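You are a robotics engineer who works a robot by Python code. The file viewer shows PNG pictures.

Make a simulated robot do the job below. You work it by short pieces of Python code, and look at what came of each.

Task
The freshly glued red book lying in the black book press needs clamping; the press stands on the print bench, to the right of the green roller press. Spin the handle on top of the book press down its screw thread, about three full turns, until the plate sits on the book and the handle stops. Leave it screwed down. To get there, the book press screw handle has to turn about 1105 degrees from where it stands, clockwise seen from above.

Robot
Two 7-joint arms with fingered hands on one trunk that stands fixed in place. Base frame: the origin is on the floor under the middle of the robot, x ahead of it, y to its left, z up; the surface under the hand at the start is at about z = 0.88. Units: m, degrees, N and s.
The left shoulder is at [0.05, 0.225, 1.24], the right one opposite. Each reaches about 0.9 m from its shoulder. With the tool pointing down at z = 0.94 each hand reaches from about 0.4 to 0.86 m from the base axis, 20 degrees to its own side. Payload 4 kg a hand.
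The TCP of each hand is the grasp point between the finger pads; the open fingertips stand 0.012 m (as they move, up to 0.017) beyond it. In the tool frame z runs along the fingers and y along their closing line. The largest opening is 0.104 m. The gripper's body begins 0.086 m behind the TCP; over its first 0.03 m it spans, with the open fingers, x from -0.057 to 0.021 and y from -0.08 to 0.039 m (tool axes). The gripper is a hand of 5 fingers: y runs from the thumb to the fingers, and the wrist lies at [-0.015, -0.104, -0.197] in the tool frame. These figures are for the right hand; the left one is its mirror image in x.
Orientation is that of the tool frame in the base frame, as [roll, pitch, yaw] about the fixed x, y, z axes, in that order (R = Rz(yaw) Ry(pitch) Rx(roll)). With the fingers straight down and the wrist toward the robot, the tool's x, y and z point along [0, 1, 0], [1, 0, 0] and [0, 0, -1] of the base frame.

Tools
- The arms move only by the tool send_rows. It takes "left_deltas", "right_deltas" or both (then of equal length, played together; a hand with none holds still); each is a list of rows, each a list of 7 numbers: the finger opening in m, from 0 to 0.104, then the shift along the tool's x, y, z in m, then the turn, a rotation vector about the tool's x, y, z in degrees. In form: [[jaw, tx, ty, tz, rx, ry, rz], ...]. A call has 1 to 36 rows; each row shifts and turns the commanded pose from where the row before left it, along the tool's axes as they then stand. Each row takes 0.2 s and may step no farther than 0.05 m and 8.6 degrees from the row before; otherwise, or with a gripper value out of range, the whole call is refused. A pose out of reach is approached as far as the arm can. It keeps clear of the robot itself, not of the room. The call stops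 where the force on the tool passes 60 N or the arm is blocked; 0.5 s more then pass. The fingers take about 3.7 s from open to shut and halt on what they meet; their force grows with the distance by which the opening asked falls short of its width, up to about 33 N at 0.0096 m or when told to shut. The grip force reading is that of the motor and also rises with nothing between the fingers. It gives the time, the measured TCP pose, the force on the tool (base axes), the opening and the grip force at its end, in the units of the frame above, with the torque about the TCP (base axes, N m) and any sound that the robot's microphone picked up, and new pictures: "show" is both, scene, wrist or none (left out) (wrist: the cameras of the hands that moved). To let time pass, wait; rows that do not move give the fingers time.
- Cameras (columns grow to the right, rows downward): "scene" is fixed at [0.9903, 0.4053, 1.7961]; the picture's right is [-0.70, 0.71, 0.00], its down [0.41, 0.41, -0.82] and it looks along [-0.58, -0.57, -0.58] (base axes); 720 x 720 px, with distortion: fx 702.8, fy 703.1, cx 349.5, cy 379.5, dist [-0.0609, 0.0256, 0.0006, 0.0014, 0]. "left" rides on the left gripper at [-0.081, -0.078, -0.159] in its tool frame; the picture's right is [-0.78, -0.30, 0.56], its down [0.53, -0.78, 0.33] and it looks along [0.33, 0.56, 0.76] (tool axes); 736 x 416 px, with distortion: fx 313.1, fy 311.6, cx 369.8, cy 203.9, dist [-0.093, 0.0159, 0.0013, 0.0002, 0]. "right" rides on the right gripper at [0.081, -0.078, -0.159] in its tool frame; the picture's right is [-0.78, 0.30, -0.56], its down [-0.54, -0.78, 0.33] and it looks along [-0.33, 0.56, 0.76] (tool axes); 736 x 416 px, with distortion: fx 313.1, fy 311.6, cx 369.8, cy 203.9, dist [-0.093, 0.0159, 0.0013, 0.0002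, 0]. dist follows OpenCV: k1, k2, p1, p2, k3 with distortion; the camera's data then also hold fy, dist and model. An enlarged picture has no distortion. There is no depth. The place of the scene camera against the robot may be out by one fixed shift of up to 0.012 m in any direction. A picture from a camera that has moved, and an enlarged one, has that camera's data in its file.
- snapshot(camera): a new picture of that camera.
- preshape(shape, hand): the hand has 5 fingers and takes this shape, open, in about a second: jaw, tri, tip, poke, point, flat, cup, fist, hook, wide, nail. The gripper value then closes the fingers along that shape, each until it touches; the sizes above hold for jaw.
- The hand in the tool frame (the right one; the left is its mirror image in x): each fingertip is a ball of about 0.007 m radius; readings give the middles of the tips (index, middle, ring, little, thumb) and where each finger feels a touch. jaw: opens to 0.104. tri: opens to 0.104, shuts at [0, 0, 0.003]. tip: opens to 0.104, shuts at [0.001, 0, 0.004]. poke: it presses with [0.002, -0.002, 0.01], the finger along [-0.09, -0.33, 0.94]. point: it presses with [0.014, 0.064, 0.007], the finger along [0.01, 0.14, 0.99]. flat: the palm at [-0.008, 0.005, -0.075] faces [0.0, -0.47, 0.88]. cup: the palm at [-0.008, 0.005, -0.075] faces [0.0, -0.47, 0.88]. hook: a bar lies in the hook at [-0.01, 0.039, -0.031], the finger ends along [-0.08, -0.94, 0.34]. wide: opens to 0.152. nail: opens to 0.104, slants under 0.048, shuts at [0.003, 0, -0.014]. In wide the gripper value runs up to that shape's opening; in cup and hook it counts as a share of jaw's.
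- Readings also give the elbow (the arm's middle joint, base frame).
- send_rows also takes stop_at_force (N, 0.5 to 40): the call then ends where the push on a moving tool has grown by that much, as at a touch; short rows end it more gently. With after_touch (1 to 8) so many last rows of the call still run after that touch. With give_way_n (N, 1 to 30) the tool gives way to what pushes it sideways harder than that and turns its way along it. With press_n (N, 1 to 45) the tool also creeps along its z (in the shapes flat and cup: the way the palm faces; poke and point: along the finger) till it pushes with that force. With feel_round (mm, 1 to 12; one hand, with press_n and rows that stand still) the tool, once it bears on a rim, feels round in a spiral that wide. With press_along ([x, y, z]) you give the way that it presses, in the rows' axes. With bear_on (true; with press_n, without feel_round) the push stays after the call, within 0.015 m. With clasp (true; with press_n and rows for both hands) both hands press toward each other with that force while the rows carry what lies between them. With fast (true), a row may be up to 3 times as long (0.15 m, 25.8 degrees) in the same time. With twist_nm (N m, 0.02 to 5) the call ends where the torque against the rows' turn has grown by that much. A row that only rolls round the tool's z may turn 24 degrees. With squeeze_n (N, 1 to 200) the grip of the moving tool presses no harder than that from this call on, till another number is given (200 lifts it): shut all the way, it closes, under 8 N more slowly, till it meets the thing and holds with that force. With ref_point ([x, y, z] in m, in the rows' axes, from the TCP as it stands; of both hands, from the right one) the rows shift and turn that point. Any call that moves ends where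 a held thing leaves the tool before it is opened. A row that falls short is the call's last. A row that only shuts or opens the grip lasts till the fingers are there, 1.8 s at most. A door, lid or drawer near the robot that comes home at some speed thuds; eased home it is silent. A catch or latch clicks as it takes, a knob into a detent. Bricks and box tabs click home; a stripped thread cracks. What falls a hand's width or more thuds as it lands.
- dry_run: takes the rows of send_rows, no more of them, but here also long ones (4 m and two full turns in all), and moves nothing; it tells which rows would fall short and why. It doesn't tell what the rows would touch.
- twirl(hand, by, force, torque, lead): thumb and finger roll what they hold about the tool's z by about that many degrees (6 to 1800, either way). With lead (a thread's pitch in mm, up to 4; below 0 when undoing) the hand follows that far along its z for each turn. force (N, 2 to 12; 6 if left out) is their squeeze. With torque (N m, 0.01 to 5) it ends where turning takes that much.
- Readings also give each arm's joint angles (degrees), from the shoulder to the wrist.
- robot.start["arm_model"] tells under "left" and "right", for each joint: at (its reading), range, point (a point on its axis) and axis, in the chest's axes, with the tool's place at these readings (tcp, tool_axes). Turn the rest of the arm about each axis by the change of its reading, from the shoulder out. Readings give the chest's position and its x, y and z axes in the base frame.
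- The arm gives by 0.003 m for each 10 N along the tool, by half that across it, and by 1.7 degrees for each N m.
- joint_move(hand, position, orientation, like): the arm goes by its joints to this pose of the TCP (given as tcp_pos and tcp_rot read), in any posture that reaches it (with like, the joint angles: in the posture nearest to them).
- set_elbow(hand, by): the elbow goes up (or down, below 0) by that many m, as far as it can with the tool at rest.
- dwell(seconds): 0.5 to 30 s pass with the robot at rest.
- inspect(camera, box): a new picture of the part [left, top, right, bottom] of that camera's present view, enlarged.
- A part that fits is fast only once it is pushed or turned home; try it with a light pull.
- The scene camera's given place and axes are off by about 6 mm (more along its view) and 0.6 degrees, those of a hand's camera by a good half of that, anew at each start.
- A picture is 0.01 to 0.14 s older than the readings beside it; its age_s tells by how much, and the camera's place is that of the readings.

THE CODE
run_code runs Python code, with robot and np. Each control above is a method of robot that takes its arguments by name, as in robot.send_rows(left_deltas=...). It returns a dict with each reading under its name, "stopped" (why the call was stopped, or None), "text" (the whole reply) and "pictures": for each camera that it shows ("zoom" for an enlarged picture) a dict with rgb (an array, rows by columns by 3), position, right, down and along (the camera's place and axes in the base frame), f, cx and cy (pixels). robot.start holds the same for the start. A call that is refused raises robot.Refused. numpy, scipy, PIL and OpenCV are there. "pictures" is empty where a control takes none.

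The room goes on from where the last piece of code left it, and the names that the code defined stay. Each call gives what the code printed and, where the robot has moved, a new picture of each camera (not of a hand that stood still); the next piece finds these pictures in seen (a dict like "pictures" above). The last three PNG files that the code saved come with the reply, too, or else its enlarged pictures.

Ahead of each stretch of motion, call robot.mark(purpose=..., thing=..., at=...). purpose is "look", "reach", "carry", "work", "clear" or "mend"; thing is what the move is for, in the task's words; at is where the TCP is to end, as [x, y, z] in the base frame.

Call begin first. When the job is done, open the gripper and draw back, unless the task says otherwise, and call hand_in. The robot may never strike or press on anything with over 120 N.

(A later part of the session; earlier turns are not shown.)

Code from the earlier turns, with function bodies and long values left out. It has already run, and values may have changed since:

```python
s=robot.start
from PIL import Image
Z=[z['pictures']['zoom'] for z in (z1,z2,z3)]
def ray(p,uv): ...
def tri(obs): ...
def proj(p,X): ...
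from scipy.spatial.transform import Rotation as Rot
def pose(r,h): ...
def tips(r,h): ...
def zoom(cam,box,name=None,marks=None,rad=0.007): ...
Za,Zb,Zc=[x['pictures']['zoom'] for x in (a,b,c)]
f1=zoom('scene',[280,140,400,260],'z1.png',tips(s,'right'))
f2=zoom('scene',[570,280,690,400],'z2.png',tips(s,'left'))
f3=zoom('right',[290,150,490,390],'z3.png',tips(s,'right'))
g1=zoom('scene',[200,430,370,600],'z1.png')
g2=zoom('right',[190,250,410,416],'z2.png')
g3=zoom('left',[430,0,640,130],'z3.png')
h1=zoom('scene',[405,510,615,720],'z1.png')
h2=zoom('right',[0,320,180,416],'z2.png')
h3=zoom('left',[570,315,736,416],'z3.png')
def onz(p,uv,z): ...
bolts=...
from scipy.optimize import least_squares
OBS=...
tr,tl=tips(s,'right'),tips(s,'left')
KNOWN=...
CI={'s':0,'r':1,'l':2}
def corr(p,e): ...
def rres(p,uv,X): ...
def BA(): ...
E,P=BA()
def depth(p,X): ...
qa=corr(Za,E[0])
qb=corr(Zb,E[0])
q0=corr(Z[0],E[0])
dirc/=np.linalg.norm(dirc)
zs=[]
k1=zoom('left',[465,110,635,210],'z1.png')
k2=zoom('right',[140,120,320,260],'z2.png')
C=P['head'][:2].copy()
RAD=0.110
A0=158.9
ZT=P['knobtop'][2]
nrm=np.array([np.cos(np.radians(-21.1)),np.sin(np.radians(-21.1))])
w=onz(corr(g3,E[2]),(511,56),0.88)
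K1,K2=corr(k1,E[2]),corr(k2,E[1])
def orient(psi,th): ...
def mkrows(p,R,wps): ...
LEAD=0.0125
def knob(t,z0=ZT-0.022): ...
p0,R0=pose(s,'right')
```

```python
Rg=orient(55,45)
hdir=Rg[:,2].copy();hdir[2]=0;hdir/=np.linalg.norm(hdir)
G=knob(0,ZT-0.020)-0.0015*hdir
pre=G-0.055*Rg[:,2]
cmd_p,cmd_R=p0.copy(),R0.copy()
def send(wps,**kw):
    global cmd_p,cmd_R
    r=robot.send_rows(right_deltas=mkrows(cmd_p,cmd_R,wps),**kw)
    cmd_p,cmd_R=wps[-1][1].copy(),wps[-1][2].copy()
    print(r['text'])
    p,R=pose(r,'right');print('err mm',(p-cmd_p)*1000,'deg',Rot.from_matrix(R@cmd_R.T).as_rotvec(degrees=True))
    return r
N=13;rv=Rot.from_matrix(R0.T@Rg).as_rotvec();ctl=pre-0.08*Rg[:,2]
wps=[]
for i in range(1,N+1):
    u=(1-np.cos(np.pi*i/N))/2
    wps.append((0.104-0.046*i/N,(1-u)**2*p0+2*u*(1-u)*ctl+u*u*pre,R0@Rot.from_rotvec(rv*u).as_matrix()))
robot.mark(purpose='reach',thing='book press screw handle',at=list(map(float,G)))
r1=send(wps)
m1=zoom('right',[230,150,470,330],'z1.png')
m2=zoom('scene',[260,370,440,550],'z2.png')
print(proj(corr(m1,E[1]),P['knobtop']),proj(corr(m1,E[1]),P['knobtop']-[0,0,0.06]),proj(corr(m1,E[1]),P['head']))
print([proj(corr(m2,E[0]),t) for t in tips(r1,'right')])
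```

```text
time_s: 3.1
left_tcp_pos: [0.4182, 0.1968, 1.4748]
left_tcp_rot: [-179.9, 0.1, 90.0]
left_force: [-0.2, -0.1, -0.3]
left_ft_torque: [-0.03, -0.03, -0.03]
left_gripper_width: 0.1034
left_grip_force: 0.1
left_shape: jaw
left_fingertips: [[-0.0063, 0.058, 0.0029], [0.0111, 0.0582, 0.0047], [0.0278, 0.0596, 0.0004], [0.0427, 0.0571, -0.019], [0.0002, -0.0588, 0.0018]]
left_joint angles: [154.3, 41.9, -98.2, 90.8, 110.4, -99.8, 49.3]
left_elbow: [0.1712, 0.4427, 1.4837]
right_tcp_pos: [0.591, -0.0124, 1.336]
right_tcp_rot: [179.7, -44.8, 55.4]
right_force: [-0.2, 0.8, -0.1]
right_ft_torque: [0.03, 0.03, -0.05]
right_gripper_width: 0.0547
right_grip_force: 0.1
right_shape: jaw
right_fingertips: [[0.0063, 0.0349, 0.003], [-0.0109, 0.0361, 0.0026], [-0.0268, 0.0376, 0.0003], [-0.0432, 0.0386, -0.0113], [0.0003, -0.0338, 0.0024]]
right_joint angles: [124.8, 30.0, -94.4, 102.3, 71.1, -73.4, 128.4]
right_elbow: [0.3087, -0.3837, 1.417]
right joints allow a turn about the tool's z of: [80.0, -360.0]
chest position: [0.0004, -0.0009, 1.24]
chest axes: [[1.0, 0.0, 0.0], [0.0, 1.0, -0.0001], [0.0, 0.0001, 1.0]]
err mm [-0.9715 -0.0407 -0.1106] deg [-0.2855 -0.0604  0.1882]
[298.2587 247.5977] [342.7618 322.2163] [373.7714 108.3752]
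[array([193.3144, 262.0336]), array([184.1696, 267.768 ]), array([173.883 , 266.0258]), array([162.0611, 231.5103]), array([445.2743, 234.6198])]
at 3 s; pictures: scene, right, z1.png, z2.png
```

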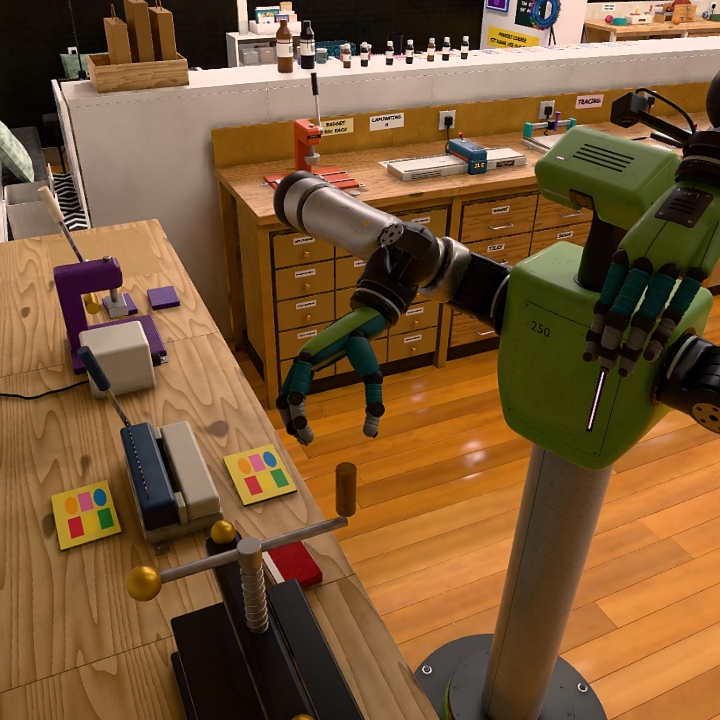

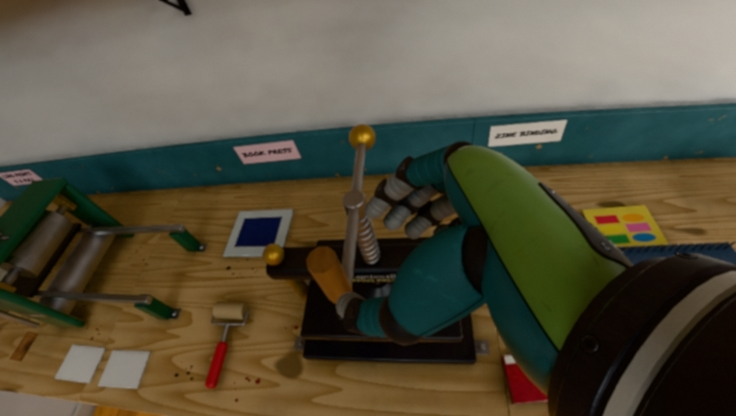

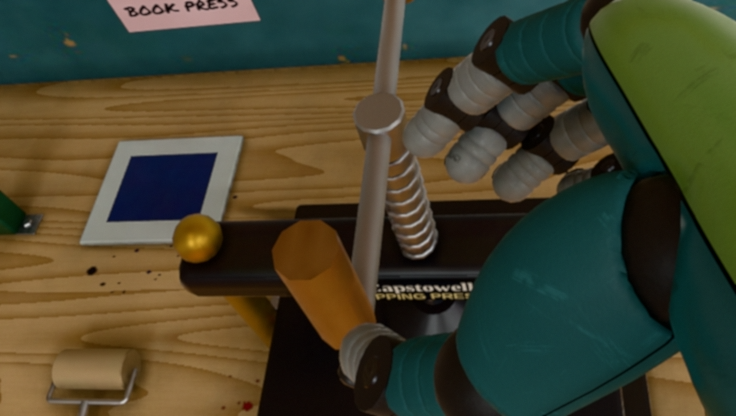

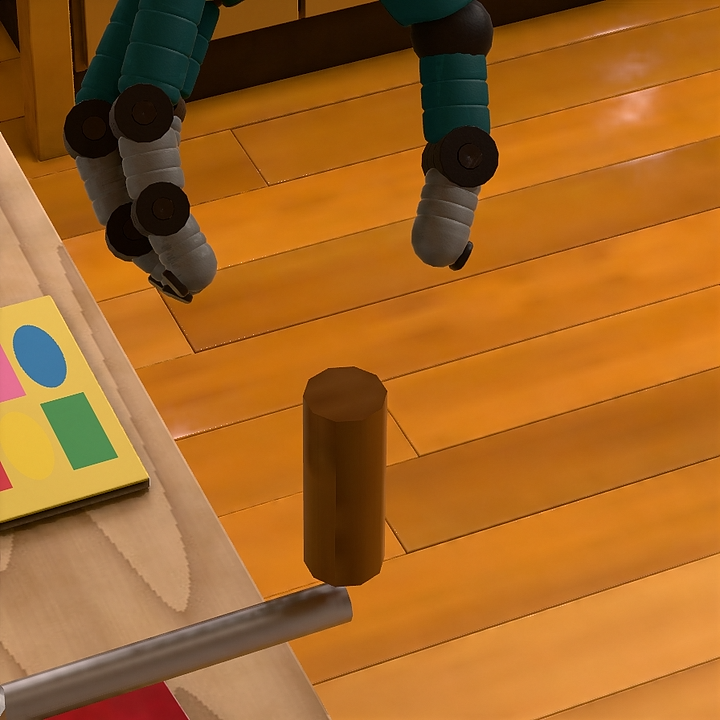

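```python
OBS['knobtop'].append(('r',m1,(306,249.5)));OBS['head'].append(('r',m1,(379,112)));OBS['ballL'].append(('r',m1,(198,238.5)))
OBS['ball'].append(('r',seen['right'],(362,137.5)))
t1=tips(r1,'right')
KNOWN+= [('s',m2,(190,266),t1[0]),('s',m2,(440,240),t1[4]),('r',m1,(425,136),t1[0]),('r',m1,(466,162),t1[1]),('r',m1,(513,181),t1[2])]
E,P=BA()
n1=zoom('right',[270,280,500,400],'z1.png')
n2=zoom('scene',[150,560,330,720],'z2.png')
```

```text
chi2 39.55382081515241 74 max 1.9749961661682771
[[-0.0021 -0.0021 -0.0096]
 [-0.0024  0.0004  0.0003]
 [ 0.0015 -0.001   0.0029]] [[ 0.6628 -0.2662 -0.4131]
 [-0.3552 -0.0735  0.1978]
 [-0.5925 -0.1782  0.3278]] [ 0.2455  0.0336 -0.391 ]
knobtop [0.6133 0.0202 1.3162] [0.0007 0.0005 0.0009]
head [ 0.7155 -0.0193  1.2491] [0.0008 0.0005 0.0009]
ball [ 0.8183 -0.0585  1.2416] [0.001  0.0006 0.001 ]
ballR [ 0.6636 -0.154   1.1278] [0.0008 0.0007 0.0013]
ballL [0.7676 0.1156 1.1278] [0.001  0.0007 0.0013]
c1 [ 0.3801 -0.347   0.8842] [0.0013 0.0018 0.0031]
c2 [ 0.4764 -0.3847  0.8841] [0.0012 0.002  0.0031]
c3 [ 0.4236 -0.5211  0.8842] [0.0014 0.0026 0.0031]
c4 [ 0.3274 -0.4836  0.8842] [0.0015 0.0024 0.0031]
blue [ 0.3611 -0.4509  0.8842] [0.0014 0.0023 0.0031]
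book [ 0.4903 -0.1581  0.9004] [0.001  0.0011 0.0028]
book2 [ 0.5604 -0.1806  0.9011] [0.0018 0.0019 0.0059]
book3 [ 0.5318 -0.2756  0.9045] [0.0017 0.0027 0.0062]
R 0.1095210557021392 158.87452170164738
Rb 0.11002819717745294 -20.899857593897245
at 3 s; pictures: z1.png, z2.png
```

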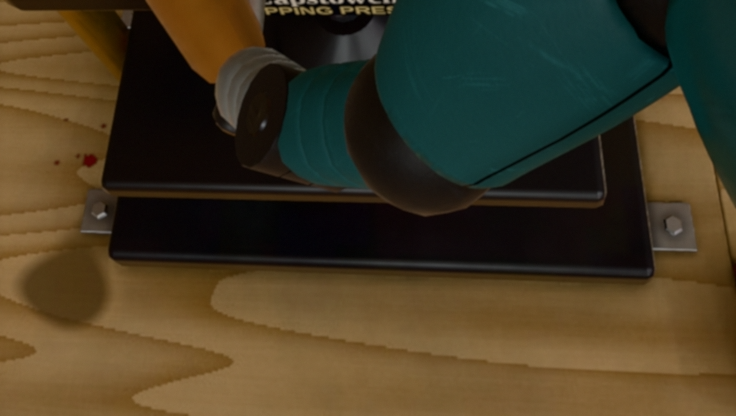

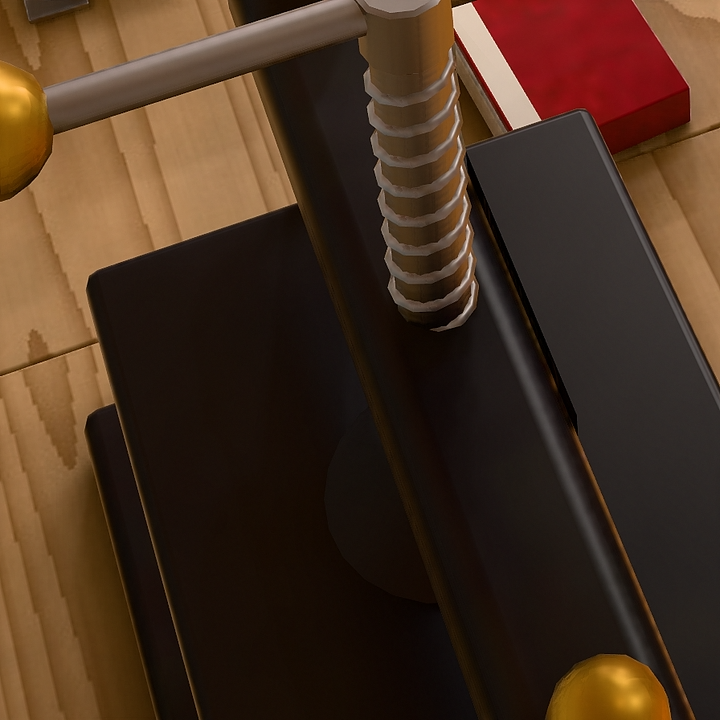

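```python
K1,K2,N1,N2=corr(k1,E[2]),corr(k2,E[1]),corr(n1,E[1]),corr(n2,E[0])
PL0,e=tri([(K1,(621,135)),(K2,(424,314)),(N1,(604,198)),(N2,(586,108))]);print('plate R top',PL0,e,[proj(K1,PL0-[0,0,d]) for d in (0.012,0.016,0.02)])
X,e=tri([(K1,(696,244)),(K2,(405,392)),(N1,(652,271))]);print('base',X,e)
X,e=tri([(K1,(427,211)),(K2,(366,262))]);print('book',X,e,[proj(K1,X-[0,0,d]) for d in (0.02,0.025,0.03)])
C=P['head'][:2].copy();A0=158.9;ZT=P['knobtop'][2];RAD=0.110
Z0=ZT-0.020
off=-0.0015*hdir+np.array([0.0007,0,0])
G=knob(0,Z0)+off
a_=cmd_p.copy();N=5
wps=[(0.056-0.014*i/N,a_+(G-a_)*(1-np.cos(np.pi*i/N))/2,Rg) for i in range(1,N+1)]+[(0.0,G,Rg)]*3
robot.mark(purpose='reach',thing='book press screw handle',at=list(map(float,G)))
r2=send(wps,squeeze_n=25)
m1=zoom('right',[230,150,470,330],'z1.png')
m2=zoom('scene',[260,390,440,570],'z2.png')
```

```text
plate R top [ 0.5905 -0.1025  1.0206] [0.0003, 0.0008, 0.0004, 0.0005] [array([619.6791, 148.5087]), array([619.0798, 152.7501]), array([618.4872, 156.9438])]
base [ 0.5708 -0.1309  0.9002] [0.0006, 0.001, 0.001]
book [ 0.6443 -0.0495  0.9243] [0.0033, 0.0033] [array([433.5506, 231.134 ]), array([434.0069, 234.9507]), array([434.4581, 238.724 ])]
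time_s: 6.5
left_tcp_pos: [0.4181, 0.1969, 1.4748]
left_tcp_rot: [-179.9, 0.1, 90.0]
left_force: [0.2, 0.6, 0.3]
left_mean force: [0.12, -0.39, 0.26]
left_ft_torque: [-0.04, 0.0, 0.01]
left_gripper_width: 0.1034
left_grip_force: 0.1
left_shape: jaw
left_fingertips: [[-0.0063, 0.058, 0.0029], [0.0111, 0.0582, 0.0047], [0.0278, 0.0596, 0.0004], [0.0427, 0.0571, -0.019], [0.0002, -0.0588, 0.0018]]
left_joint angles: [154.3, 42.0, -98.2, 90.8, 110.4, -99.8, 49.3]
left_elbow: [0.1712, 0.4427, 1.4837]
right_tcp_pos: [0.6095, 0.0193, 1.2958]
right_tcp_rot: [179.6, -44.7, 55.4]
right_force: [-1.6, 1.7, 0.0]
right_mean force: [-1.73, 0.62, 0.1]
right_ft_torque: [-0.03, -0.01, -0.01]
right_gripper_width: 0.0147
right_grip_force: 25.1
right_shape: jaw
right_fingertips: [[0.0059, 0.0169, 0.0031], [-0.0119, 0.0147, 0.0043], [-0.0268, 0.0111, 0.0006], [-0.043, 0.0123, -0.0113], [-0.0002, -0.0141, 0.0037]]
right_touch: [[0.006, 0.0131, 0.0034], [-0.0095, 0.0102, 0.0044], -, -, [-0.0003, -0.0091, 0.0027]]
right_joint angles: [121.1, 25.1, -96.9, 100.1, 66.1, -71.1, 132.7]
right_elbow: [0.3332, -0.3537, 1.405]
right joints allow a turn about the tool's z of: [80.0, -360.0]
chest position: [0.0002, -0.0009, 1.24]
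chest axes: [[1.0, 0.0, 0.0001], [0.0, 1.0, -0.0001], [-0.0001, 0.0001, 1.0]]
err mm [-3.1791  0.1841 -0.4242] deg [-0.4082 -0.0617  0.1179]
at 6 s; pictures: scene, right, z1.png, z2.png
```

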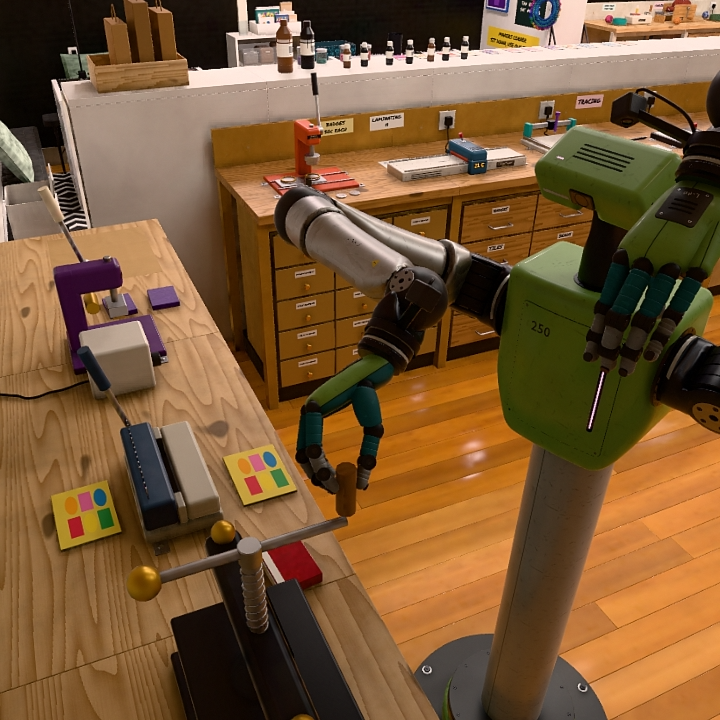

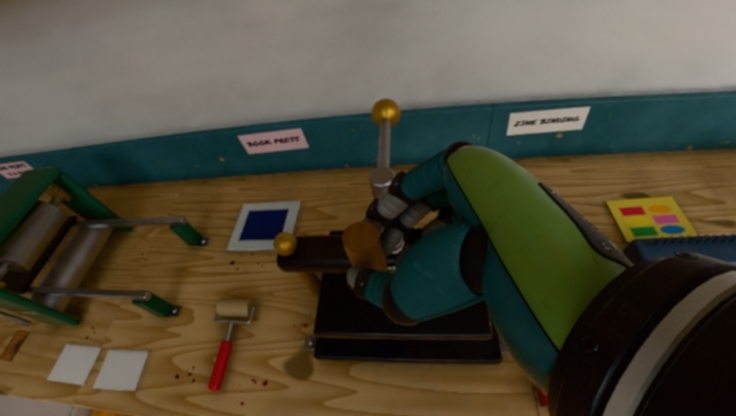

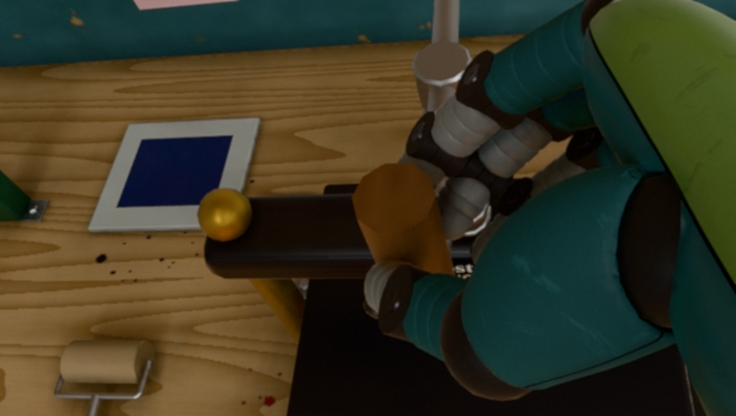

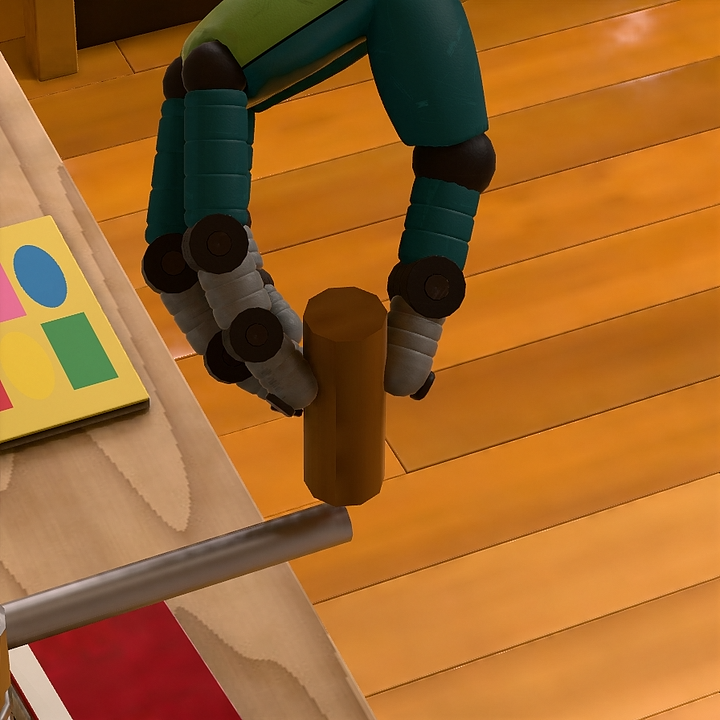

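```python
LEAD=0.025;tcur=0.0
log=[]
def ramp(t0,t1,step):
    n=int(np.ceil((t1-t0)/step))+2
    w=np.ones(n);w[0]=w[-1]=0.33;w[1]=w[-2]=0.7
    return t0+(t1-t0)*np.cumsum(w)/w.sum()
def crank(t1,step=10,adj=(0,0,0),**kw):
    global tcur,off
    ts=ramp(tcur,t1,step);adj=np.array(adj,float)
    wps=[(0.0,knob(t,Z0)+off+adj*min(1,(i+1)/6),Rg) for i,t in enumerate(ts)]
    robot.mark(purpose='work',thing='book press screw handle',at=list(map(float,wps[-1][1])))
    r=send(wps,**kw);tcur=t1;off=off+adj;log.append((t1,r));return r
def send(wps,**kw):
    global cmd_p,cmd_R
    r=robot.send_rows(right_deltas=mkrows(cmd_p,cmd_R,wps),**kw)
    cmd_p,cmd_R=wps[-1][1].copy(),wps[-1][2].copy()
    print('\n'.join(l for l in r['text'].split('\n') if not l.startswith(('left','chest'))))
    p,R=pose(r,'right');print('err mm',(p-cmd_p)*1000,'deg',Rot.from_matrix(R@cmd_R.T).as_rotvec(degrees=True))
    return r
def look():
    global m1,m2
    m1=zoom('right',[230,150,470,330],'z1.png')
    m2=zoom('scene',[110,440,390,720],'z2.png')
    q=corr(m2,E[0])
    print('head px',[(d,proj(q,P['head']-[0,0,d*tcur/360]).round(1)) for d in (0,0.0125,0.025)])
    print('knob top px',proj(q,knob(tcur,ZT)),'ball',proj(q,np.r_[2*C-knob(tcur)[:2],knob(tcur,P['ball'][2])[2]]))
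r3=crank(90,9)
look()
```

```text
time_s: 9.3
right_tcp_pos: [0.7547, 0.0935, 1.2882]
right_tcp_rot: [179.6, -44.7, 55.5]
right_force: [2.8, 17.2, 0.0]
right_ft_torque: [-0.37, -0.09, -0.27]
right_gripper_width: 0.012
right_grip_force: 24.6
right_shape: jaw
right_fingertips: [[0.0046, 0.0066, 0.0013], [-0.0103, 0.013, 0.0034], [-0.027, 0.0097, -0.0014], [-0.043, 0.0123, -0.0113], [0.0046, -0.0125, 0.0017]]
right_touch: [[0.002, 0.0037, -0.0016], [-0.011, 0.008, 0.0012], [-0.0242, 0.0069, 0.0028], -, [0.0015, -0.0115, -0.0067]]
right_joint angles: [112.0, 3.5, -97.0, 57.7, 68.3, -60.1, 114.0]
right_elbow: [0.377, -0.2265, 1.368]
right joints allow a turn about the tool's z of: [40.0, -60.0]
err mm [-0.2036 11.3589 -1.7742] deg [-0.4081 -0.062   0.2179]
head px [(0, array([362.3, 266.6])), (0.0125, array([362.9, 271.8])), (0.025, array([363.5, 277. ]))]
knob top px [442.5706 367.5565] ball [294.5292 121.153 ]
at 9 s; pictures: scene, right, z1.png, z2.png
```

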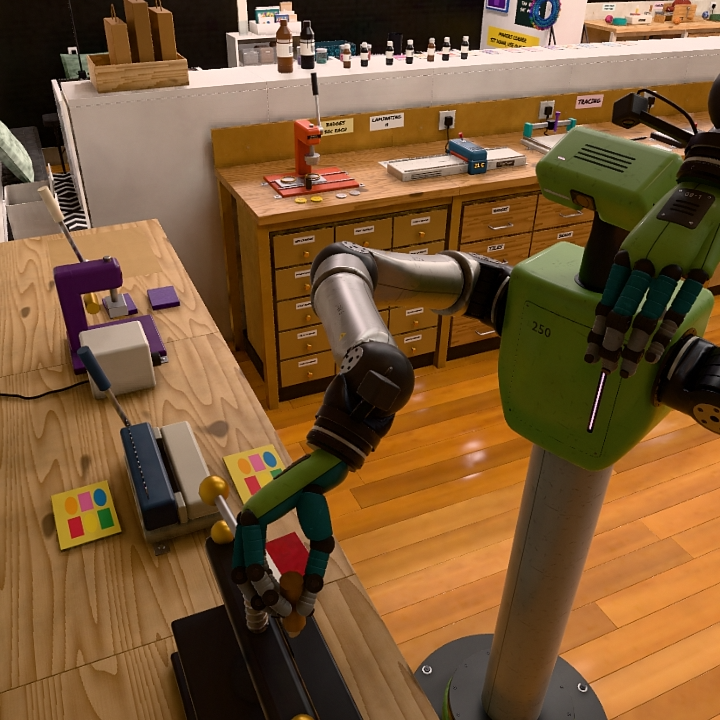

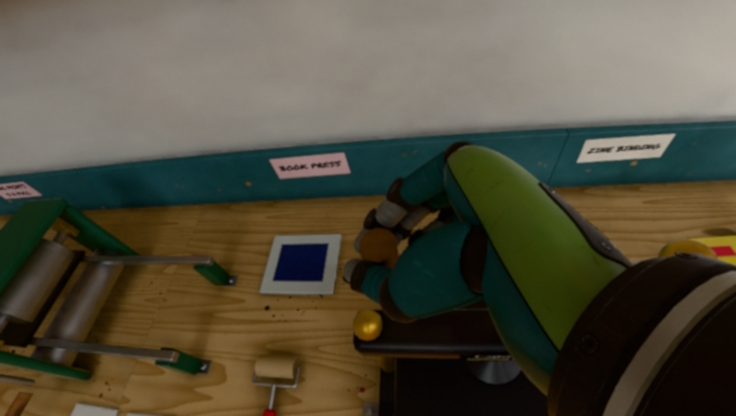

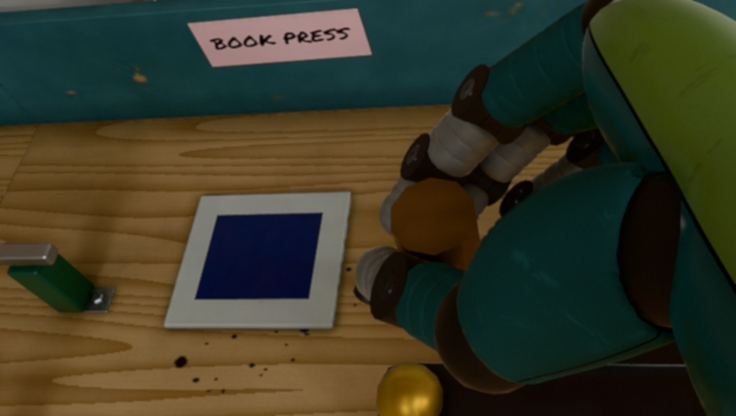

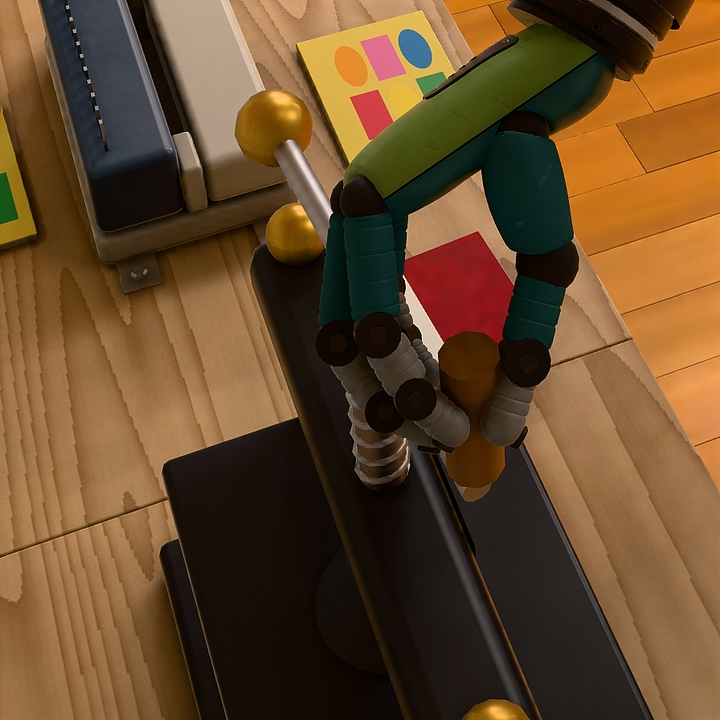

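```python
def fit_handle(q,ball=None,top=None,t0=None):
    def res(x):
        a=np.radians(A0-x[0]);e=np.array([np.cos(a),np.sin(a)]);r=[]
        if ball: r+=list(proj(q,np.r_[C-RAD*e,P['ball'][2]-x[1]])-ball)
        if top: r+=list(proj(q,np.r_[C+RAD*e,ZT-x[1]])-top)
        return r
    o=least_squares(res,[tcur if t0 is None else t0,0.01],x_scale=[10,0.01]);print('turn, drop',o.x,'lead',o.x[1]/o.x[0]*360,o.fun);return o.x
x=fit_handle(corr(m2,E[0]),(273.5,128),(469,355))
p,R=pose(r3,'right');d=knob(x[0],ZT)-p;print('h',d@hdir,'y',d@Rg[:,1],'top above tcp',ZT-x[1]-p[2])
u1=zoom('scene',[235,545,355,665],'z1.png')
u2=zoom('right',[335,200,455,290],'z2.png')
def bright(z,name,g=0.6):
    Image.fromarray((255*(z['rgb']/255.)**g).astype(np.uint8)).save(name)
bright(u1,'z1.png');bright(u2,'z2.png');bright(Za,'z3.png')
```

```text
turn, drop [84.744   0.0056] lead 0.023850987209748504 [-0.1988 -1.1488  0.5687  0.9483]
h -0.010959043766114685 y -0.003561880651528437 top above tcp 0.022409672935131963
at 9 s; pictures: z1.png, z2.png, z3.png
```

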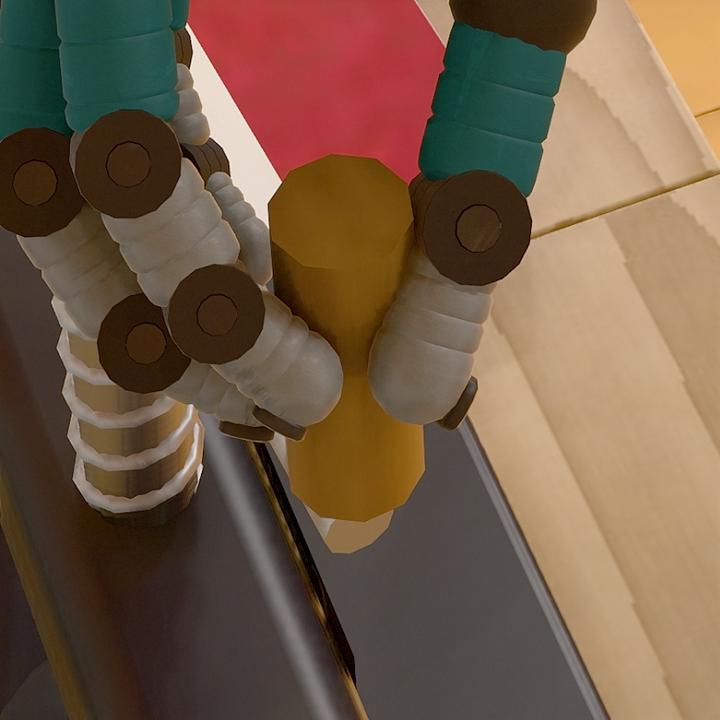

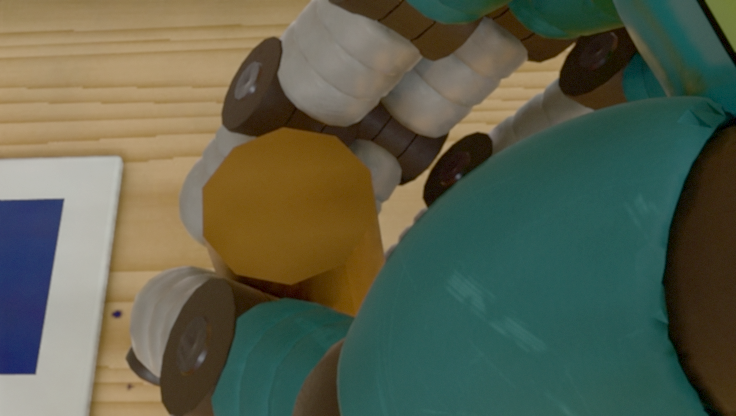

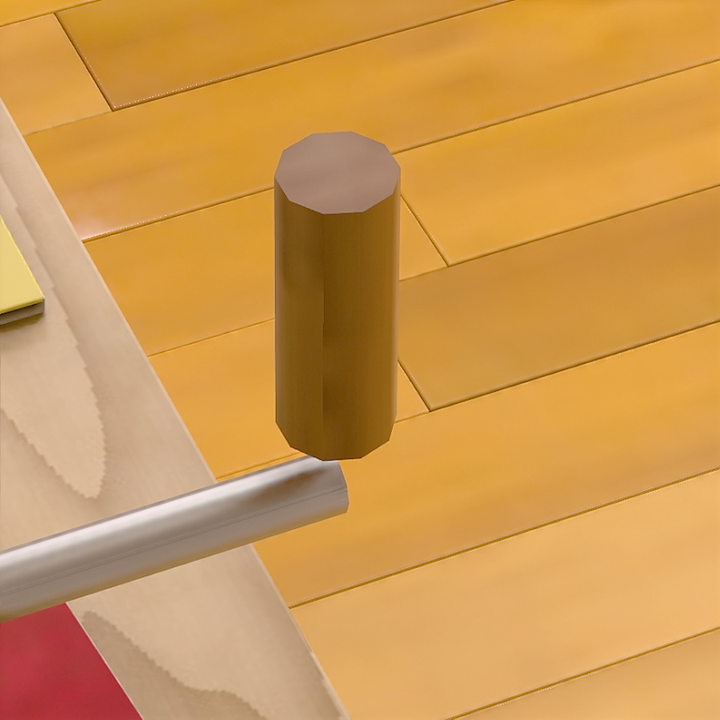

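```python
def facets(z,uvs,h):
    q=corr(z,E[0]);X=np.array([onz(q,uv,h)[:2] for uv in uvs])
    o=least_squares(lambda x:np.linalg.norm(X-x[:2],axis=1)-x[2],np.r_[X.mean(0),0.011],x_scale=0.01)
    an=np.arctan2(*(X-o.x[:2]).T[::-1]);m=np.degrees(np.angle(np.exp(10j*an).mean()))/10
    print(o.x,np.degrees(an)%36,m%36);return m
fa=facets(Za,[(314,133),(352,131),(385,145),(400,170),(391,195),(361,212),(322,213),(289,199),(274,175),(284,150)],ZT)
fb=facets(u1,[(334,154),(378,160),(409,188),(391,255),(349,269),(305,266),(274,238),(268,202),(291,170)],ZT-0.0056)
print((fb-fa)%36,(-84.7)%36)
print(r3['text'])
```

```text
[0.6129 0.0205 0.0109] [31.3733 31.8356 31.3318 29.7993 30.5423 30.8717 31.2694 31.2688 31.6171
 32.0129] 31.193294685131193
[0.7455 0.0863 0.0109] [18.3105 17.8403 14.8466 18.015  19.6029 20.7088 18.5821 18.3287 19.1667] 18.394593887796873
23.20129920266568 23.299999999999997
time_s: 9.3
left_tcp_pos: [0.4171, 0.1984, 1.474]
left_tcp_rot: [-179.9, 0.1, 90.0]
left_force: [-1.0, -0.9, 0.3]
left_ft_torque: [0.03, 0.0, 0.01]
left_gripper_width: 0.1034
left_grip_force: 0.1
left_shape: jaw
left_fingertips: [[-0.0063, 0.058, 0.0029], [0.0111, 0.0582, 0.0047], [0.0278, 0.0596, 0.0004], [0.0427, 0.0571, -0.019], [0.0002, -0.0588, 0.0018]]
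left_joint angles: [154.3, 41.9, -98.2, 90.8, 110.4, -99.7, 49.3]
left_elbow: [0.1712, 0.4427, 1.4837]
right_tcp_pos: [0.7547, 0.0935, 1.2882]
right_tcp_rot: [179.6, -44.7, 55.5]
right_force: [2.8, 17.2, 0.0]
right_ft_torque: [-0.37, -0.09, -0.27]
right_gripper_width: 0.012
right_grip_force: 24.6
right_shape: jaw
right_fingertips: [[0.0046, 0.0066, 0.0013], [-0.0103, 0.013, 0.0034], [-0.027, 0.0097, -0.0014], [-0.043, 0.0123, -0.0113], [0.0046, -0.0125, 0.0017]]
right_touch: [[0.002, 0.0037, -0.0016], [-0.011, 0.008, 0.0012], [-0.0242, 0.0069, 0.0028], -, [0.0015, -0.0115, -0.0067]]
right_joint angles: [112.0, 3.5, -97.0, 57.7, 68.3, -60.1, 114.0]
right_elbow: [0.377, -0.2265, 1.368]
right joints allow a turn about the tool's z of: [40.0, -60.0]
chest position: [-0.0006, 0.0018, 1.2389]
chest axes: [[1.0, 0.0003, -0.0003], [-0.0003, 1.0, -0.0015], [0.0003, 0.0015, 1.0]]
at 9 s; pictures: none, as the robot has not moved
```

```python
p3,R3=pose(r3,'right')
def intool(z,uv,xp):
    o,d=ray(corr(z,E[0]),uv);o=R3.T@(o-p3);d=R3.T@d;return o+d*(xp-o[0])/d[0]
for n,z,uv,xp in [('itip',u1,(303,383),0.005),('iDIP',u1,(216,313),0.014),('iPIP',u1,(128,163),0.016),('ttip',u1,(417,375),0.005),('tIP',u1,(478,228),0.012),('tMCP',m2,(546,262),0.005),('iMCP',m2,(365,195),0.012)]:
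    print(n,intool(z,uv,xp))
# sphere model of the shut hand (tool frame)
def chain(pts,r,n=5):
    out=[]
    for a_,b_ in zip(pts[:-1],pts[1:]):
        for u in np.linspace(0,1,n): out.append(np.r_[np.array(a_)*(1-u)+np.array(b_)*u,r])
    return out
def handmodel(j=0):
    g=j/2
    F=chain([(0.006,0.007+g,0.004),(0.007,0.019+g,-0.009),(0.009,0.029+g*.7,-0.032),(0.012,0.03,-0.075)],0.008)
    F+=chain([(-0.011,0.007+g,0.004),(-0.011,0.022+g,-0.006),(-0.01,0.037+g*.7,-0.03),(-0.009,0.034,-0.075)],0.008)
    F+=chain([(-0.027,0.008+g,0),(-0.028,0.021+g,-0.011),(-0.029,0.033+g*.7,-0.034),(-0.03,0.03,-0.075)],0.008)
    F+=chain([(-0.042,0.01+g,-0.012),(-0.044,0.019+g,-0.024),(-0.046,0.025+g*.7,-0.044),(-0.048,0.024,-0.08)],0.008)
    F+=chain([(0,-0.008-g,0.003),(0,-0.02-g,-0.018),(0.002,-0.033-g*.6,-0.05)],0.009)+chain([(0.002,-0.033-g*.6,-0.05),(0.003,-0.035,-0.1)],0.016)
    B=chain([(-0.015,-0.03,-0.11),(-0.015,-0.104,-0.197)],0.042)+[np.array([0.081,-0.078,-0.159,0.03])]
    return np.array(F),np.array(B)
def segd(X,a_,b_):
    u=np.clip((X-a_)@(b_-a_)/max(1e-12,(b_-a_)@(b_-a_)),0,1);return np.linalg.norm(X-a_-u[:,None]*(b_-a_),axis=1)
LEAD=0.0245;ZB=P['ball'][2]
def clear(p,R,t,j=0):
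    a=np.radians(A0-t);e=np.array([np.cos(a),np.sin(a),0]);c=np.r_[C,ZB-LEAD*t/360];up=np.array([0,0,1.])
    S=np.vstack(handmodel(j));X=p+S[:,:3]@R.T
    f=lambda a_,b_,r:float((segd(X,a_,b_)-r-S[:,3]).min())
    return dict(bar=f(c-RAD*e,c+RAD*e,0.0065),ball=f(c-RAD*e,c-RAD*e,0.017),knob=f(c+RAD*e,c+RAD*e+up*0.068,0.011),screw=f(c,c-0.1*up,0.014),
      beam=f(P['ballL']-0.03*up,P['ballR']-0.03*up,0.022),nuts=min(f(P[k],P[k],0.015) for k in('ballL','ballR')))
Rp=orient(100,0)@Rot.from_euler('x',-10,degrees=True).as_matrix();print(Rp)
BC=np.array([-0.012,0.004,-0.015]);RP=0.072
def push(u,lag=28):  # u: how far round the pusher's centre is, in handle degrees
    a=np.radians(A0+180-u)
    return np.r_[C+RP*np.array([np.cos(a),np.sin(a)]),ZB-LEAD*(u+lag)/360]-Rp@BC
def tof(u):
    for t in np.arange(u+60,u,-0.5):
        c=clear(push(u),Rp,t)
        if min(c['bar'],c['ball'])<=0: return t,c
for u in list(range(60,420,30))+[1050,1065,1080]:
    t,c=tof(u);print(u,t-u,{k:round(v,3) for k,v in c.items()},round(np.linalg.norm(push(u)+Rp@np.array([-0.015,-0.104,-0.197])-[0.05,-0.225,1.24]),3))
U0=36
dst=push(U0);st=p3+np.array([0.0005,-0.002,0.001])
c1=st+np.array([-0.015,-0.03,0.09]);c2=dst+np.array([0.005,0.0,0.16])
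N=15;rv=Rot.from_matrix(Rg.T@Rp).as_rotvec()
rel=[(0.03,(cmd_p+st)/2,Rg),(0.04,st,Rg),(0.044,st,Rg)]
mv=[]
for i in range(1,N+1):
    u=(1-np.cos(np.pi*i/N))/2;v=np.clip((i-2)/(N-4),0,1);v=0.5*v+0.5*(1-np.cos(np.pi*v))/2
    q=(1-u)**3*st+3*u*(1-u)**2*c1+3*u*u*(1-u)*c2+u**3*dst
    j=0.044 if i<6 else 0.0
    mv.append((j,q,Rg@Rot.from_rotvec(rv*v).as_matrix()))
    print(i,q,{k:round(v,3) for k,v in clear(q,mv[-1][2],84.7,max(0,0.044-0.0056*max(0,i-5))).items()})
rows=mkrows(cmd_p,cmd_R,rel+mv);print(np.linalg.norm(np.array(rows)[:,1:4],axis=1).max(),np.linalg.norm(np.array(rows)[:,4:],axis=1).max())
print(robot.dry_run(right_deltas=mkrows(cmd_p,cmd_R,mv[2::3]+[(0,push(u),Rp) for u in np.linspace(U0,1095,31)[1:]]))['text'])
```

```text
itip [0.005  0.0046 0.0001]
iDIP [ 0.014   0.0163 -0.0125]
iPIP [ 0.016   0.027  -0.0354]
ttip [ 0.005  -0.0123  0.0013]
tIP [ 0.012  -0.0231 -0.0192]
tMCP [ 0.005  -0.0337 -0.0517]
iMCP [ 0.012   0.0271 -0.0825]
[[-0.1736  0.9698  0.171 ]
 [ 0.9848  0.171   0.0302]
 [ 0.      0.1736 -0.9848]]
60 37.5 {'bar': -0.0, 'ball': 0.014, 'knob': 0.126, 'screw': 0.032, 'beam': 0.089, 'nuts': 0.102} 0.574
90 32.0 {'bar': -0.0, 'ball': 0.001, 'knob': 0.126, 'screw': 0.024, 'beam': 0.086, 'nuts': 0.089} 0.539
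120 27.5 {'bar': -0.0, 'ball': 0.001, 'knob': 0.128, 'screw': 0.026, 'beam': 0.09, 'nuts': 0.095} 0.515
150 33.5 {'bar': -0.0, 'ball': 0.023, 'knob': 0.126, 'screw': 0.025, 'beam': 0.097, 'nuts': 0.115} 0.511
180 32.0 {'bar': -0.0, 'ball': 0.017, 'knob': 0.12, 'screw': 0.025, 'beam': 0.1, 'nuts': 0.141} 0.527
210 30.5 {'bar': -0.0, 'ball': 0.009, 'knob': 0.12, 'screw': 0.018, 'beam': 0.094, 'nuts': 0.114} 0.558
240 32.5 {'bar': -0.0, 'ball': 0.015, 'knob': 0.109, 'screw': 0.021, 'beam': 0.082, 'nuts': 0.085} 0.594
270 39.5 {'bar': -0.0, 'ball': 0.023, 'knob': 0.067, 'screw': 0.032, 'beam': 0.074, 'nuts': 0.07} 0.624
300 37.0 {'bar': -0.0, 'ball': 0.014, 'knob': 0.042, 'screw': 0.03, 'beam': 0.073, 'nuts': 0.079} 0.643
330 30.5 {'bar': -0.0, 'ball': 0.003, 'knob': 0.05, 'screw': 0.013, 'beam': 0.08, 'nuts': 0.106} 0.645
360 26.0 {'bar': -0.0, 'ball': 0.002, 'knob': 0.031, 'screw': 0.011, 'beam': 0.083, 'nuts': 0.136} 0.631
390 37.5 {'bar': -0.0, 'ball': 0.034, 'knob': 0.091, 'screw': 0.027, 'beam': 0.076, 'nuts': 0.116} 0.603
1050 30.5 {'bar': -0.0, 'ball': 0.003, 'knob': 0.05, 'screw': 0.013, 'beam': 0.039, 'nuts': 0.086} 0.637
1065 27.0 {'bar': 0.001, 'ball': -0.0, 'knob': 0.033, 'screw': 0.009, 'beam': 0.044, 'nuts': 0.104} 0.632
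1080 26.0 {'bar': -0.0, 'ball': 0.002, 'knob': 0.031, 'screw': 0.011, 'beam': 0.045, 'nuts': 0.117} 0.623
1 [0.7547 0.0905 1.2921] {'bar': 0.029, 'ball': 0.13, 'knob': 0.007, 'screw': 0.052, 'beam': 0.144, 'nuts': 0.133}
2 [0.7534 0.0871 1.3004] {'bar': 0.036, 'ball': 0.131, 'knob': 0.005, 'screw': 0.056, 'beam': 0.152, 'nuts': 0.142}
3 [0.7517 0.0804 1.3125] {'bar': 0.049, 'ball': 0.136, 'knob': 0.002, 'screw': 0.065, 'beam': 0.167, 'nuts': 0.158}
4 [0.7501 0.0695 1.3264] {'bar': 0.066, 'ball': 0.142, 'knob': 0.007, 'screw': 0.072, 'beam': 0.184, 'nuts': 0.177}
5 [0.7489 0.0539 1.3391] {'bar': 0.084, 'ball': 0.147, 'knob': 0.022, 'screw': 0.082, 'beam': 0.201, 'nuts': 0.192}
6 [0.7486 0.0342 1.3481] {'bar': 0.091, 'ball': 0.144, 'knob': 0.04, 'screw': 0.092, 'beam': 0.213, 'nuts': 0.206}
7 [0.749  0.0119 1.3508] {'bar': 0.093, 'ball': 0.137, 'knob': 0.06, 'screw': 0.093, 'beam': 0.216, 'nuts': 0.216}
8 [ 0.7499 -0.0107  1.3457] {'bar': 0.088, 'ball': 0.127, 'knob': 0.08, 'screw': 0.082, 'beam': 0.211, 'nuts': 0.223}
9 [ 0.751  -0.0312  1.3325] {'bar': 0.077, 'ball': 0.113, 'knob': 0.098, 'screw': 0.07, 'beam': 0.198, 'nuts': 0.221}
10 [ 0.7518 -0.0474  1.3125] {'bar': 0.06, 'ball': 0.091, 'knob': 0.111, 'screw': 0.056, 'beam': 0.18, 'nuts': 0.197}
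11 [ 0.7522 -0.0585  1.2882] {'bar': 0.043, 'ball': 0.071, 'knob': 0.12, 'screw': 0.043, 'beam': 0.158, 'nuts': 0.173}
12 [ 0.7521 -0.0648  1.2633] {'bar': 0.029, 'ball': 0.055, 'knob': 0.125, 'screw': 0.035, 'beam': 0.135, 'nuts': 0.152}
13 [ 0.7517 -0.0674  1.2417] {'bar': 0.018, 'ball': 0.043, 'knob': 0.123, 'screw': 0.033, 'beam': 0.116, 'nuts': 0.137}
14 [ 0.7513 -0.0681  1.227 ] {'bar': 0.011, 'ball': 0.034, 'knob': 0.118, 'screw': 0.032, 'beam': 0.102, 'nuts': 0.126}
15 [ 0.7512 -0.0681  1.2218] {'bar': 0.008, 'ball': 0.032, 'knob': 0.116, 'screw': 0.031, 'beam': 0.097, 'nuts': 0.123}
0.02671383710891064 7.075328510073685
every row is in reach
right fingertips at the last pose, as now bent (base frame): [[0.776, -0.044, 1.151], [0.785, -0.057, 1.15], [0.784, -0.075, 1.153], [0.787, -0.091, 1.164], [0.758, -0.048, 1.147]]
at 9 s; pictures: scene
```

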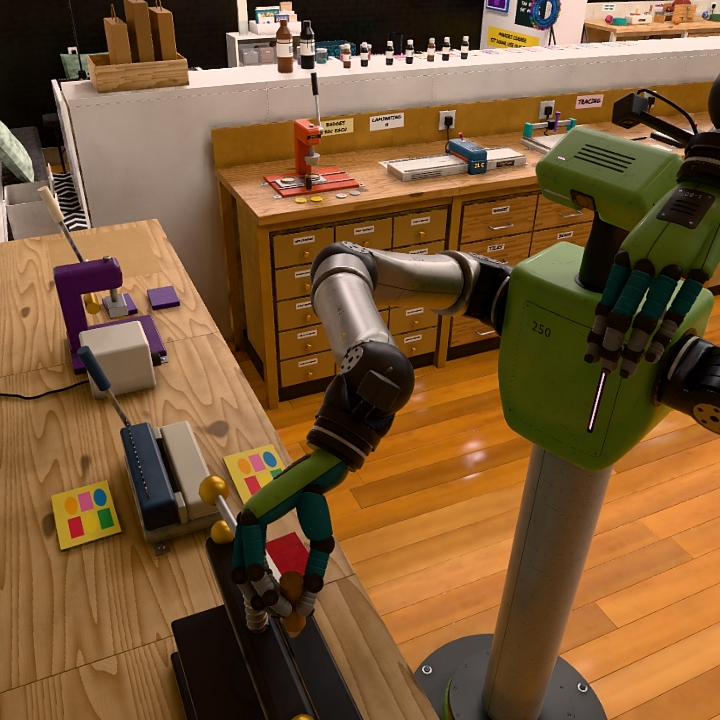

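```python
Rp=orient(100,0)@Rot.from_euler('x',-9,degrees=True).as_matrix()
BC=np.array([-0.012,0.003,-0.013]);RP=0.072
U0=34
dst=push(U0)
c1=st+np.array([-0.003,-0.010,0.085]);c2=dst+np.array([0.005,0.0,0.15])
rv=Rot.from_matrix(Rg.T@Rp).as_rotvec()
rel=[(0.046,cmd_p+(st-cmd_p)*f,Rg) for f in (0.5,0.85,1.0)]+[(0.05,st,Rg)]
mv=[]
for i in range(1,N+1):
    u=(1-np.cos(np.pi*i/N))/2;v=np.clip((i-2)/(N-4),0,1);v=0.5*v+0.5*(1-np.cos(np.pi*v))/2
    q=(1-u)**3*st+3*u*(1-u)**2*c1+3*u*u*(1-u)*c2+u**3*dst
    mv.append((0.05 if i<5 else 0.0,q,Rg@Rot.from_rotvec(rv*v).as_matrix()))
cl=[min(clear(q,Q,84.7,max(0,0.05-0.0056*max(0,i-4))).values()) for i,(j,q,Q) in enumerate(mv)]
print(np.round(cl,3));assert min(cl)>0.004
robot.mark(purpose='mend',thing='book press screw handle',at=list(map(float,dst)))
r4=send(rel+mv)
m1=zoom('right',[230,150,470,330],'z1.png')
m2=zoom('scene',[110,440,390,720],'z2.png')
```

```text
[0.01  0.009 0.005 0.006 0.014 0.029 0.049 0.071 0.065 0.052 0.04  0.028
 0.019 0.014 0.012]
time_s: 14.2
right_tcp_pos: [0.753, -0.0673, 1.2241]
right_tcp_rot: [171.2, 0.0, 100.3]
right_force: [0.3, 0.1, 0.3]
right_ft_torque: [-0.03, 0.01, 0.02]
right_gripper_width: 0.0
right_grip_force: 3.0
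right_shape: jaw
right_fingertips: [[0.0059, 0.0037, 0.0041], [-0.011, 0.0017, 0.0043], [-0.0268, 0.0052, 0.0002], [-0.0432, 0.0067, -0.0114], [-0.0001, -0.0045, 0.0024]]
right_joint angles: [109.1, 17.4, -96.8, 59.6, 80.3, -60.0, 37.2]
right_elbow: [0.3733, -0.3101, 1.3493]
right joints allow a turn about the tool's z of: [70.0, -60.0]
err mm [-0.6597 -0.6503 -0.0049] deg [-0.0352  0.1969  0.3   ]
at 14 s; pictures: scene, right, z1.png, z2.png
```

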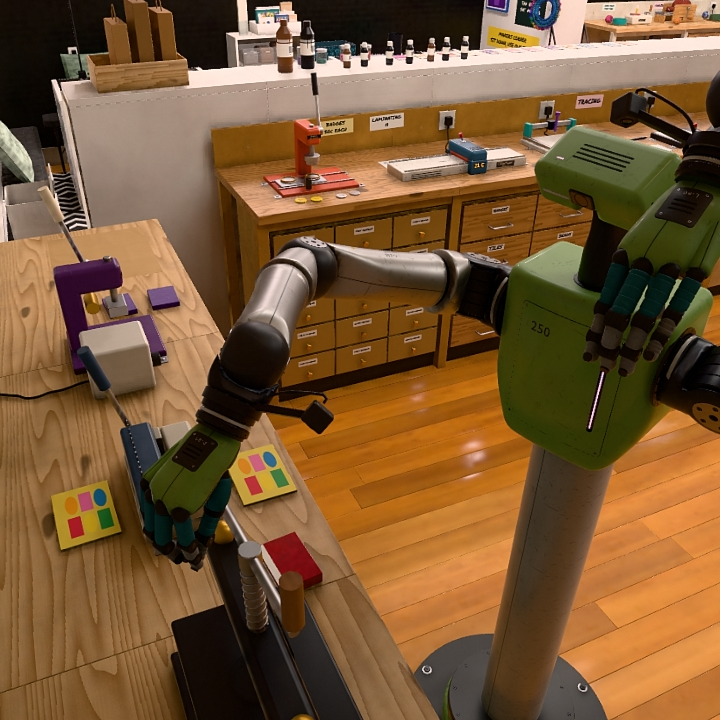

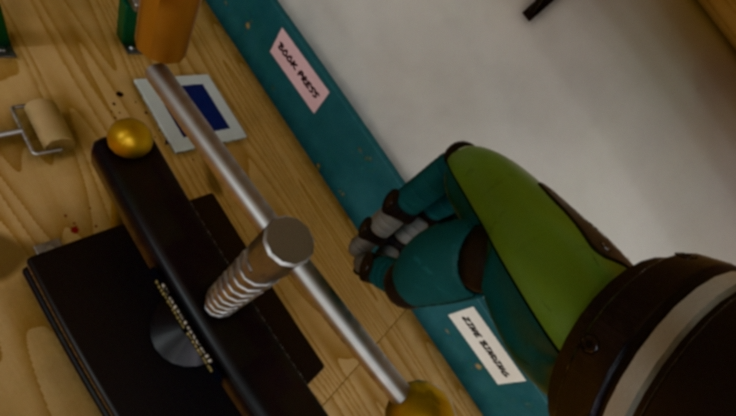

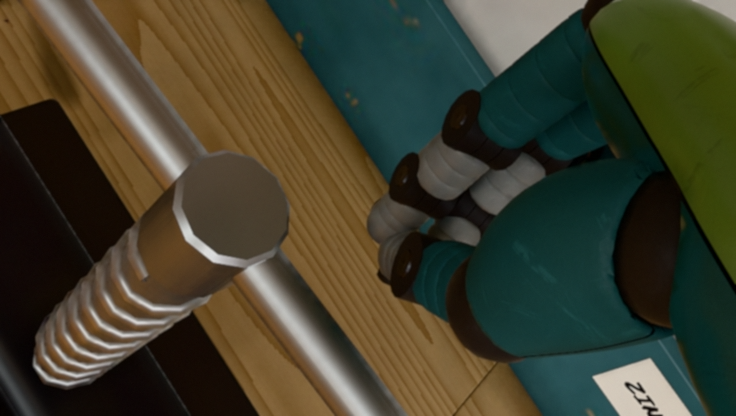

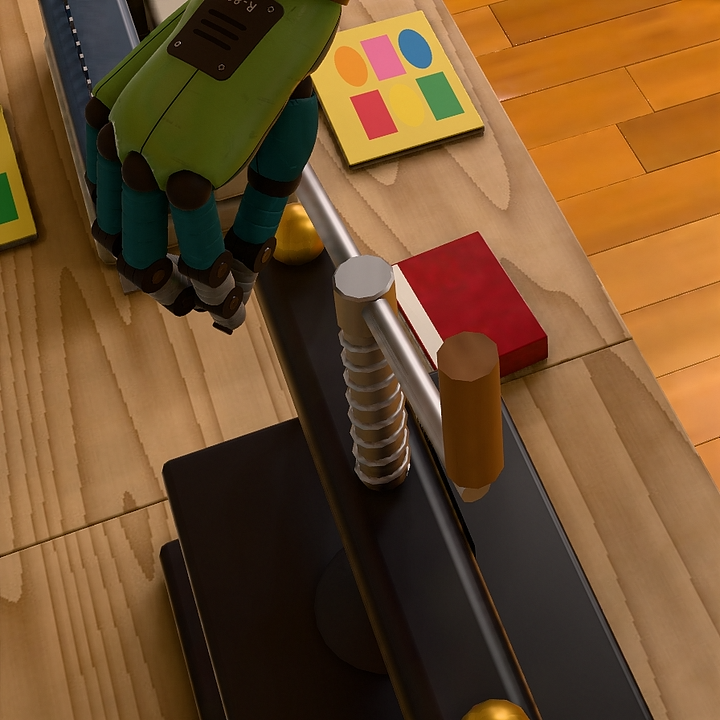

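```python
LEAD=0.0255;ucur=U0
def spin(u1,step=12,us=None,**kw):
    global ucur
    us=ramp(ucur,u1,step) if us is None else us
    wps=[(0.0,push(u),Rp) for u in us]
    robot.mark(purpose='work',thing='book press screw handle',at=list(map(float,wps[-1][1])))
    r=send(wps,**kw);ucur=u1;log.append((u1,r))
    p,R=pose(r,'right');F=np.array(r['right_force'])
    print('torque about screw',(p[0]-C[0])*F[1]-(p[1]-C[1])*F[0]+r['right_ft_torque'][2],'model turn',tof(u1)[0])
    return r
r5=spin(300,12)
m2=zoom('scene',[110,440,390,720],'z2.png')
```

```text
time_s: 19.6
right_tcp_pos: [0.7661, 0.0396, 1.2057]
right_tcp_rot: [171.0, 0.0, 100.2]
right_force: [-2.0, 2.7, 0.1]
right_ft_torque: [-0.01, -0.05, -0.03]
right_gripper_width: 0.0
right_grip_force: 3.1
right_shape: jaw
right_fingertips: [[0.0067, 0.0031, 0.0042], [-0.0117, 0.0032, 0.0039], [-0.0268, 0.0033, -0.0001], [-0.0397, 0.0045, -0.0126], [-0.0013, -0.005, 0.0006]]
right_touch: [-, -, -, [-0.0461, 0.0078, -0.0126], -]
right_joint angles: [105.7, 0.7, -94.8, 44.0, 77.1, -60.2, 38.8]
right_elbow: [0.3883, -0.21, 1.3318]
right joints allow a turn about the tool's z of: [40.0, -40.0]
err mm [-2.3987  1.9854  0.609 ] deg [ 0.  -0.   0.2]
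torque about screw 0.22442648207239566 model turn 336.5
at 20 s; pictures: scene, right, z2.png
```

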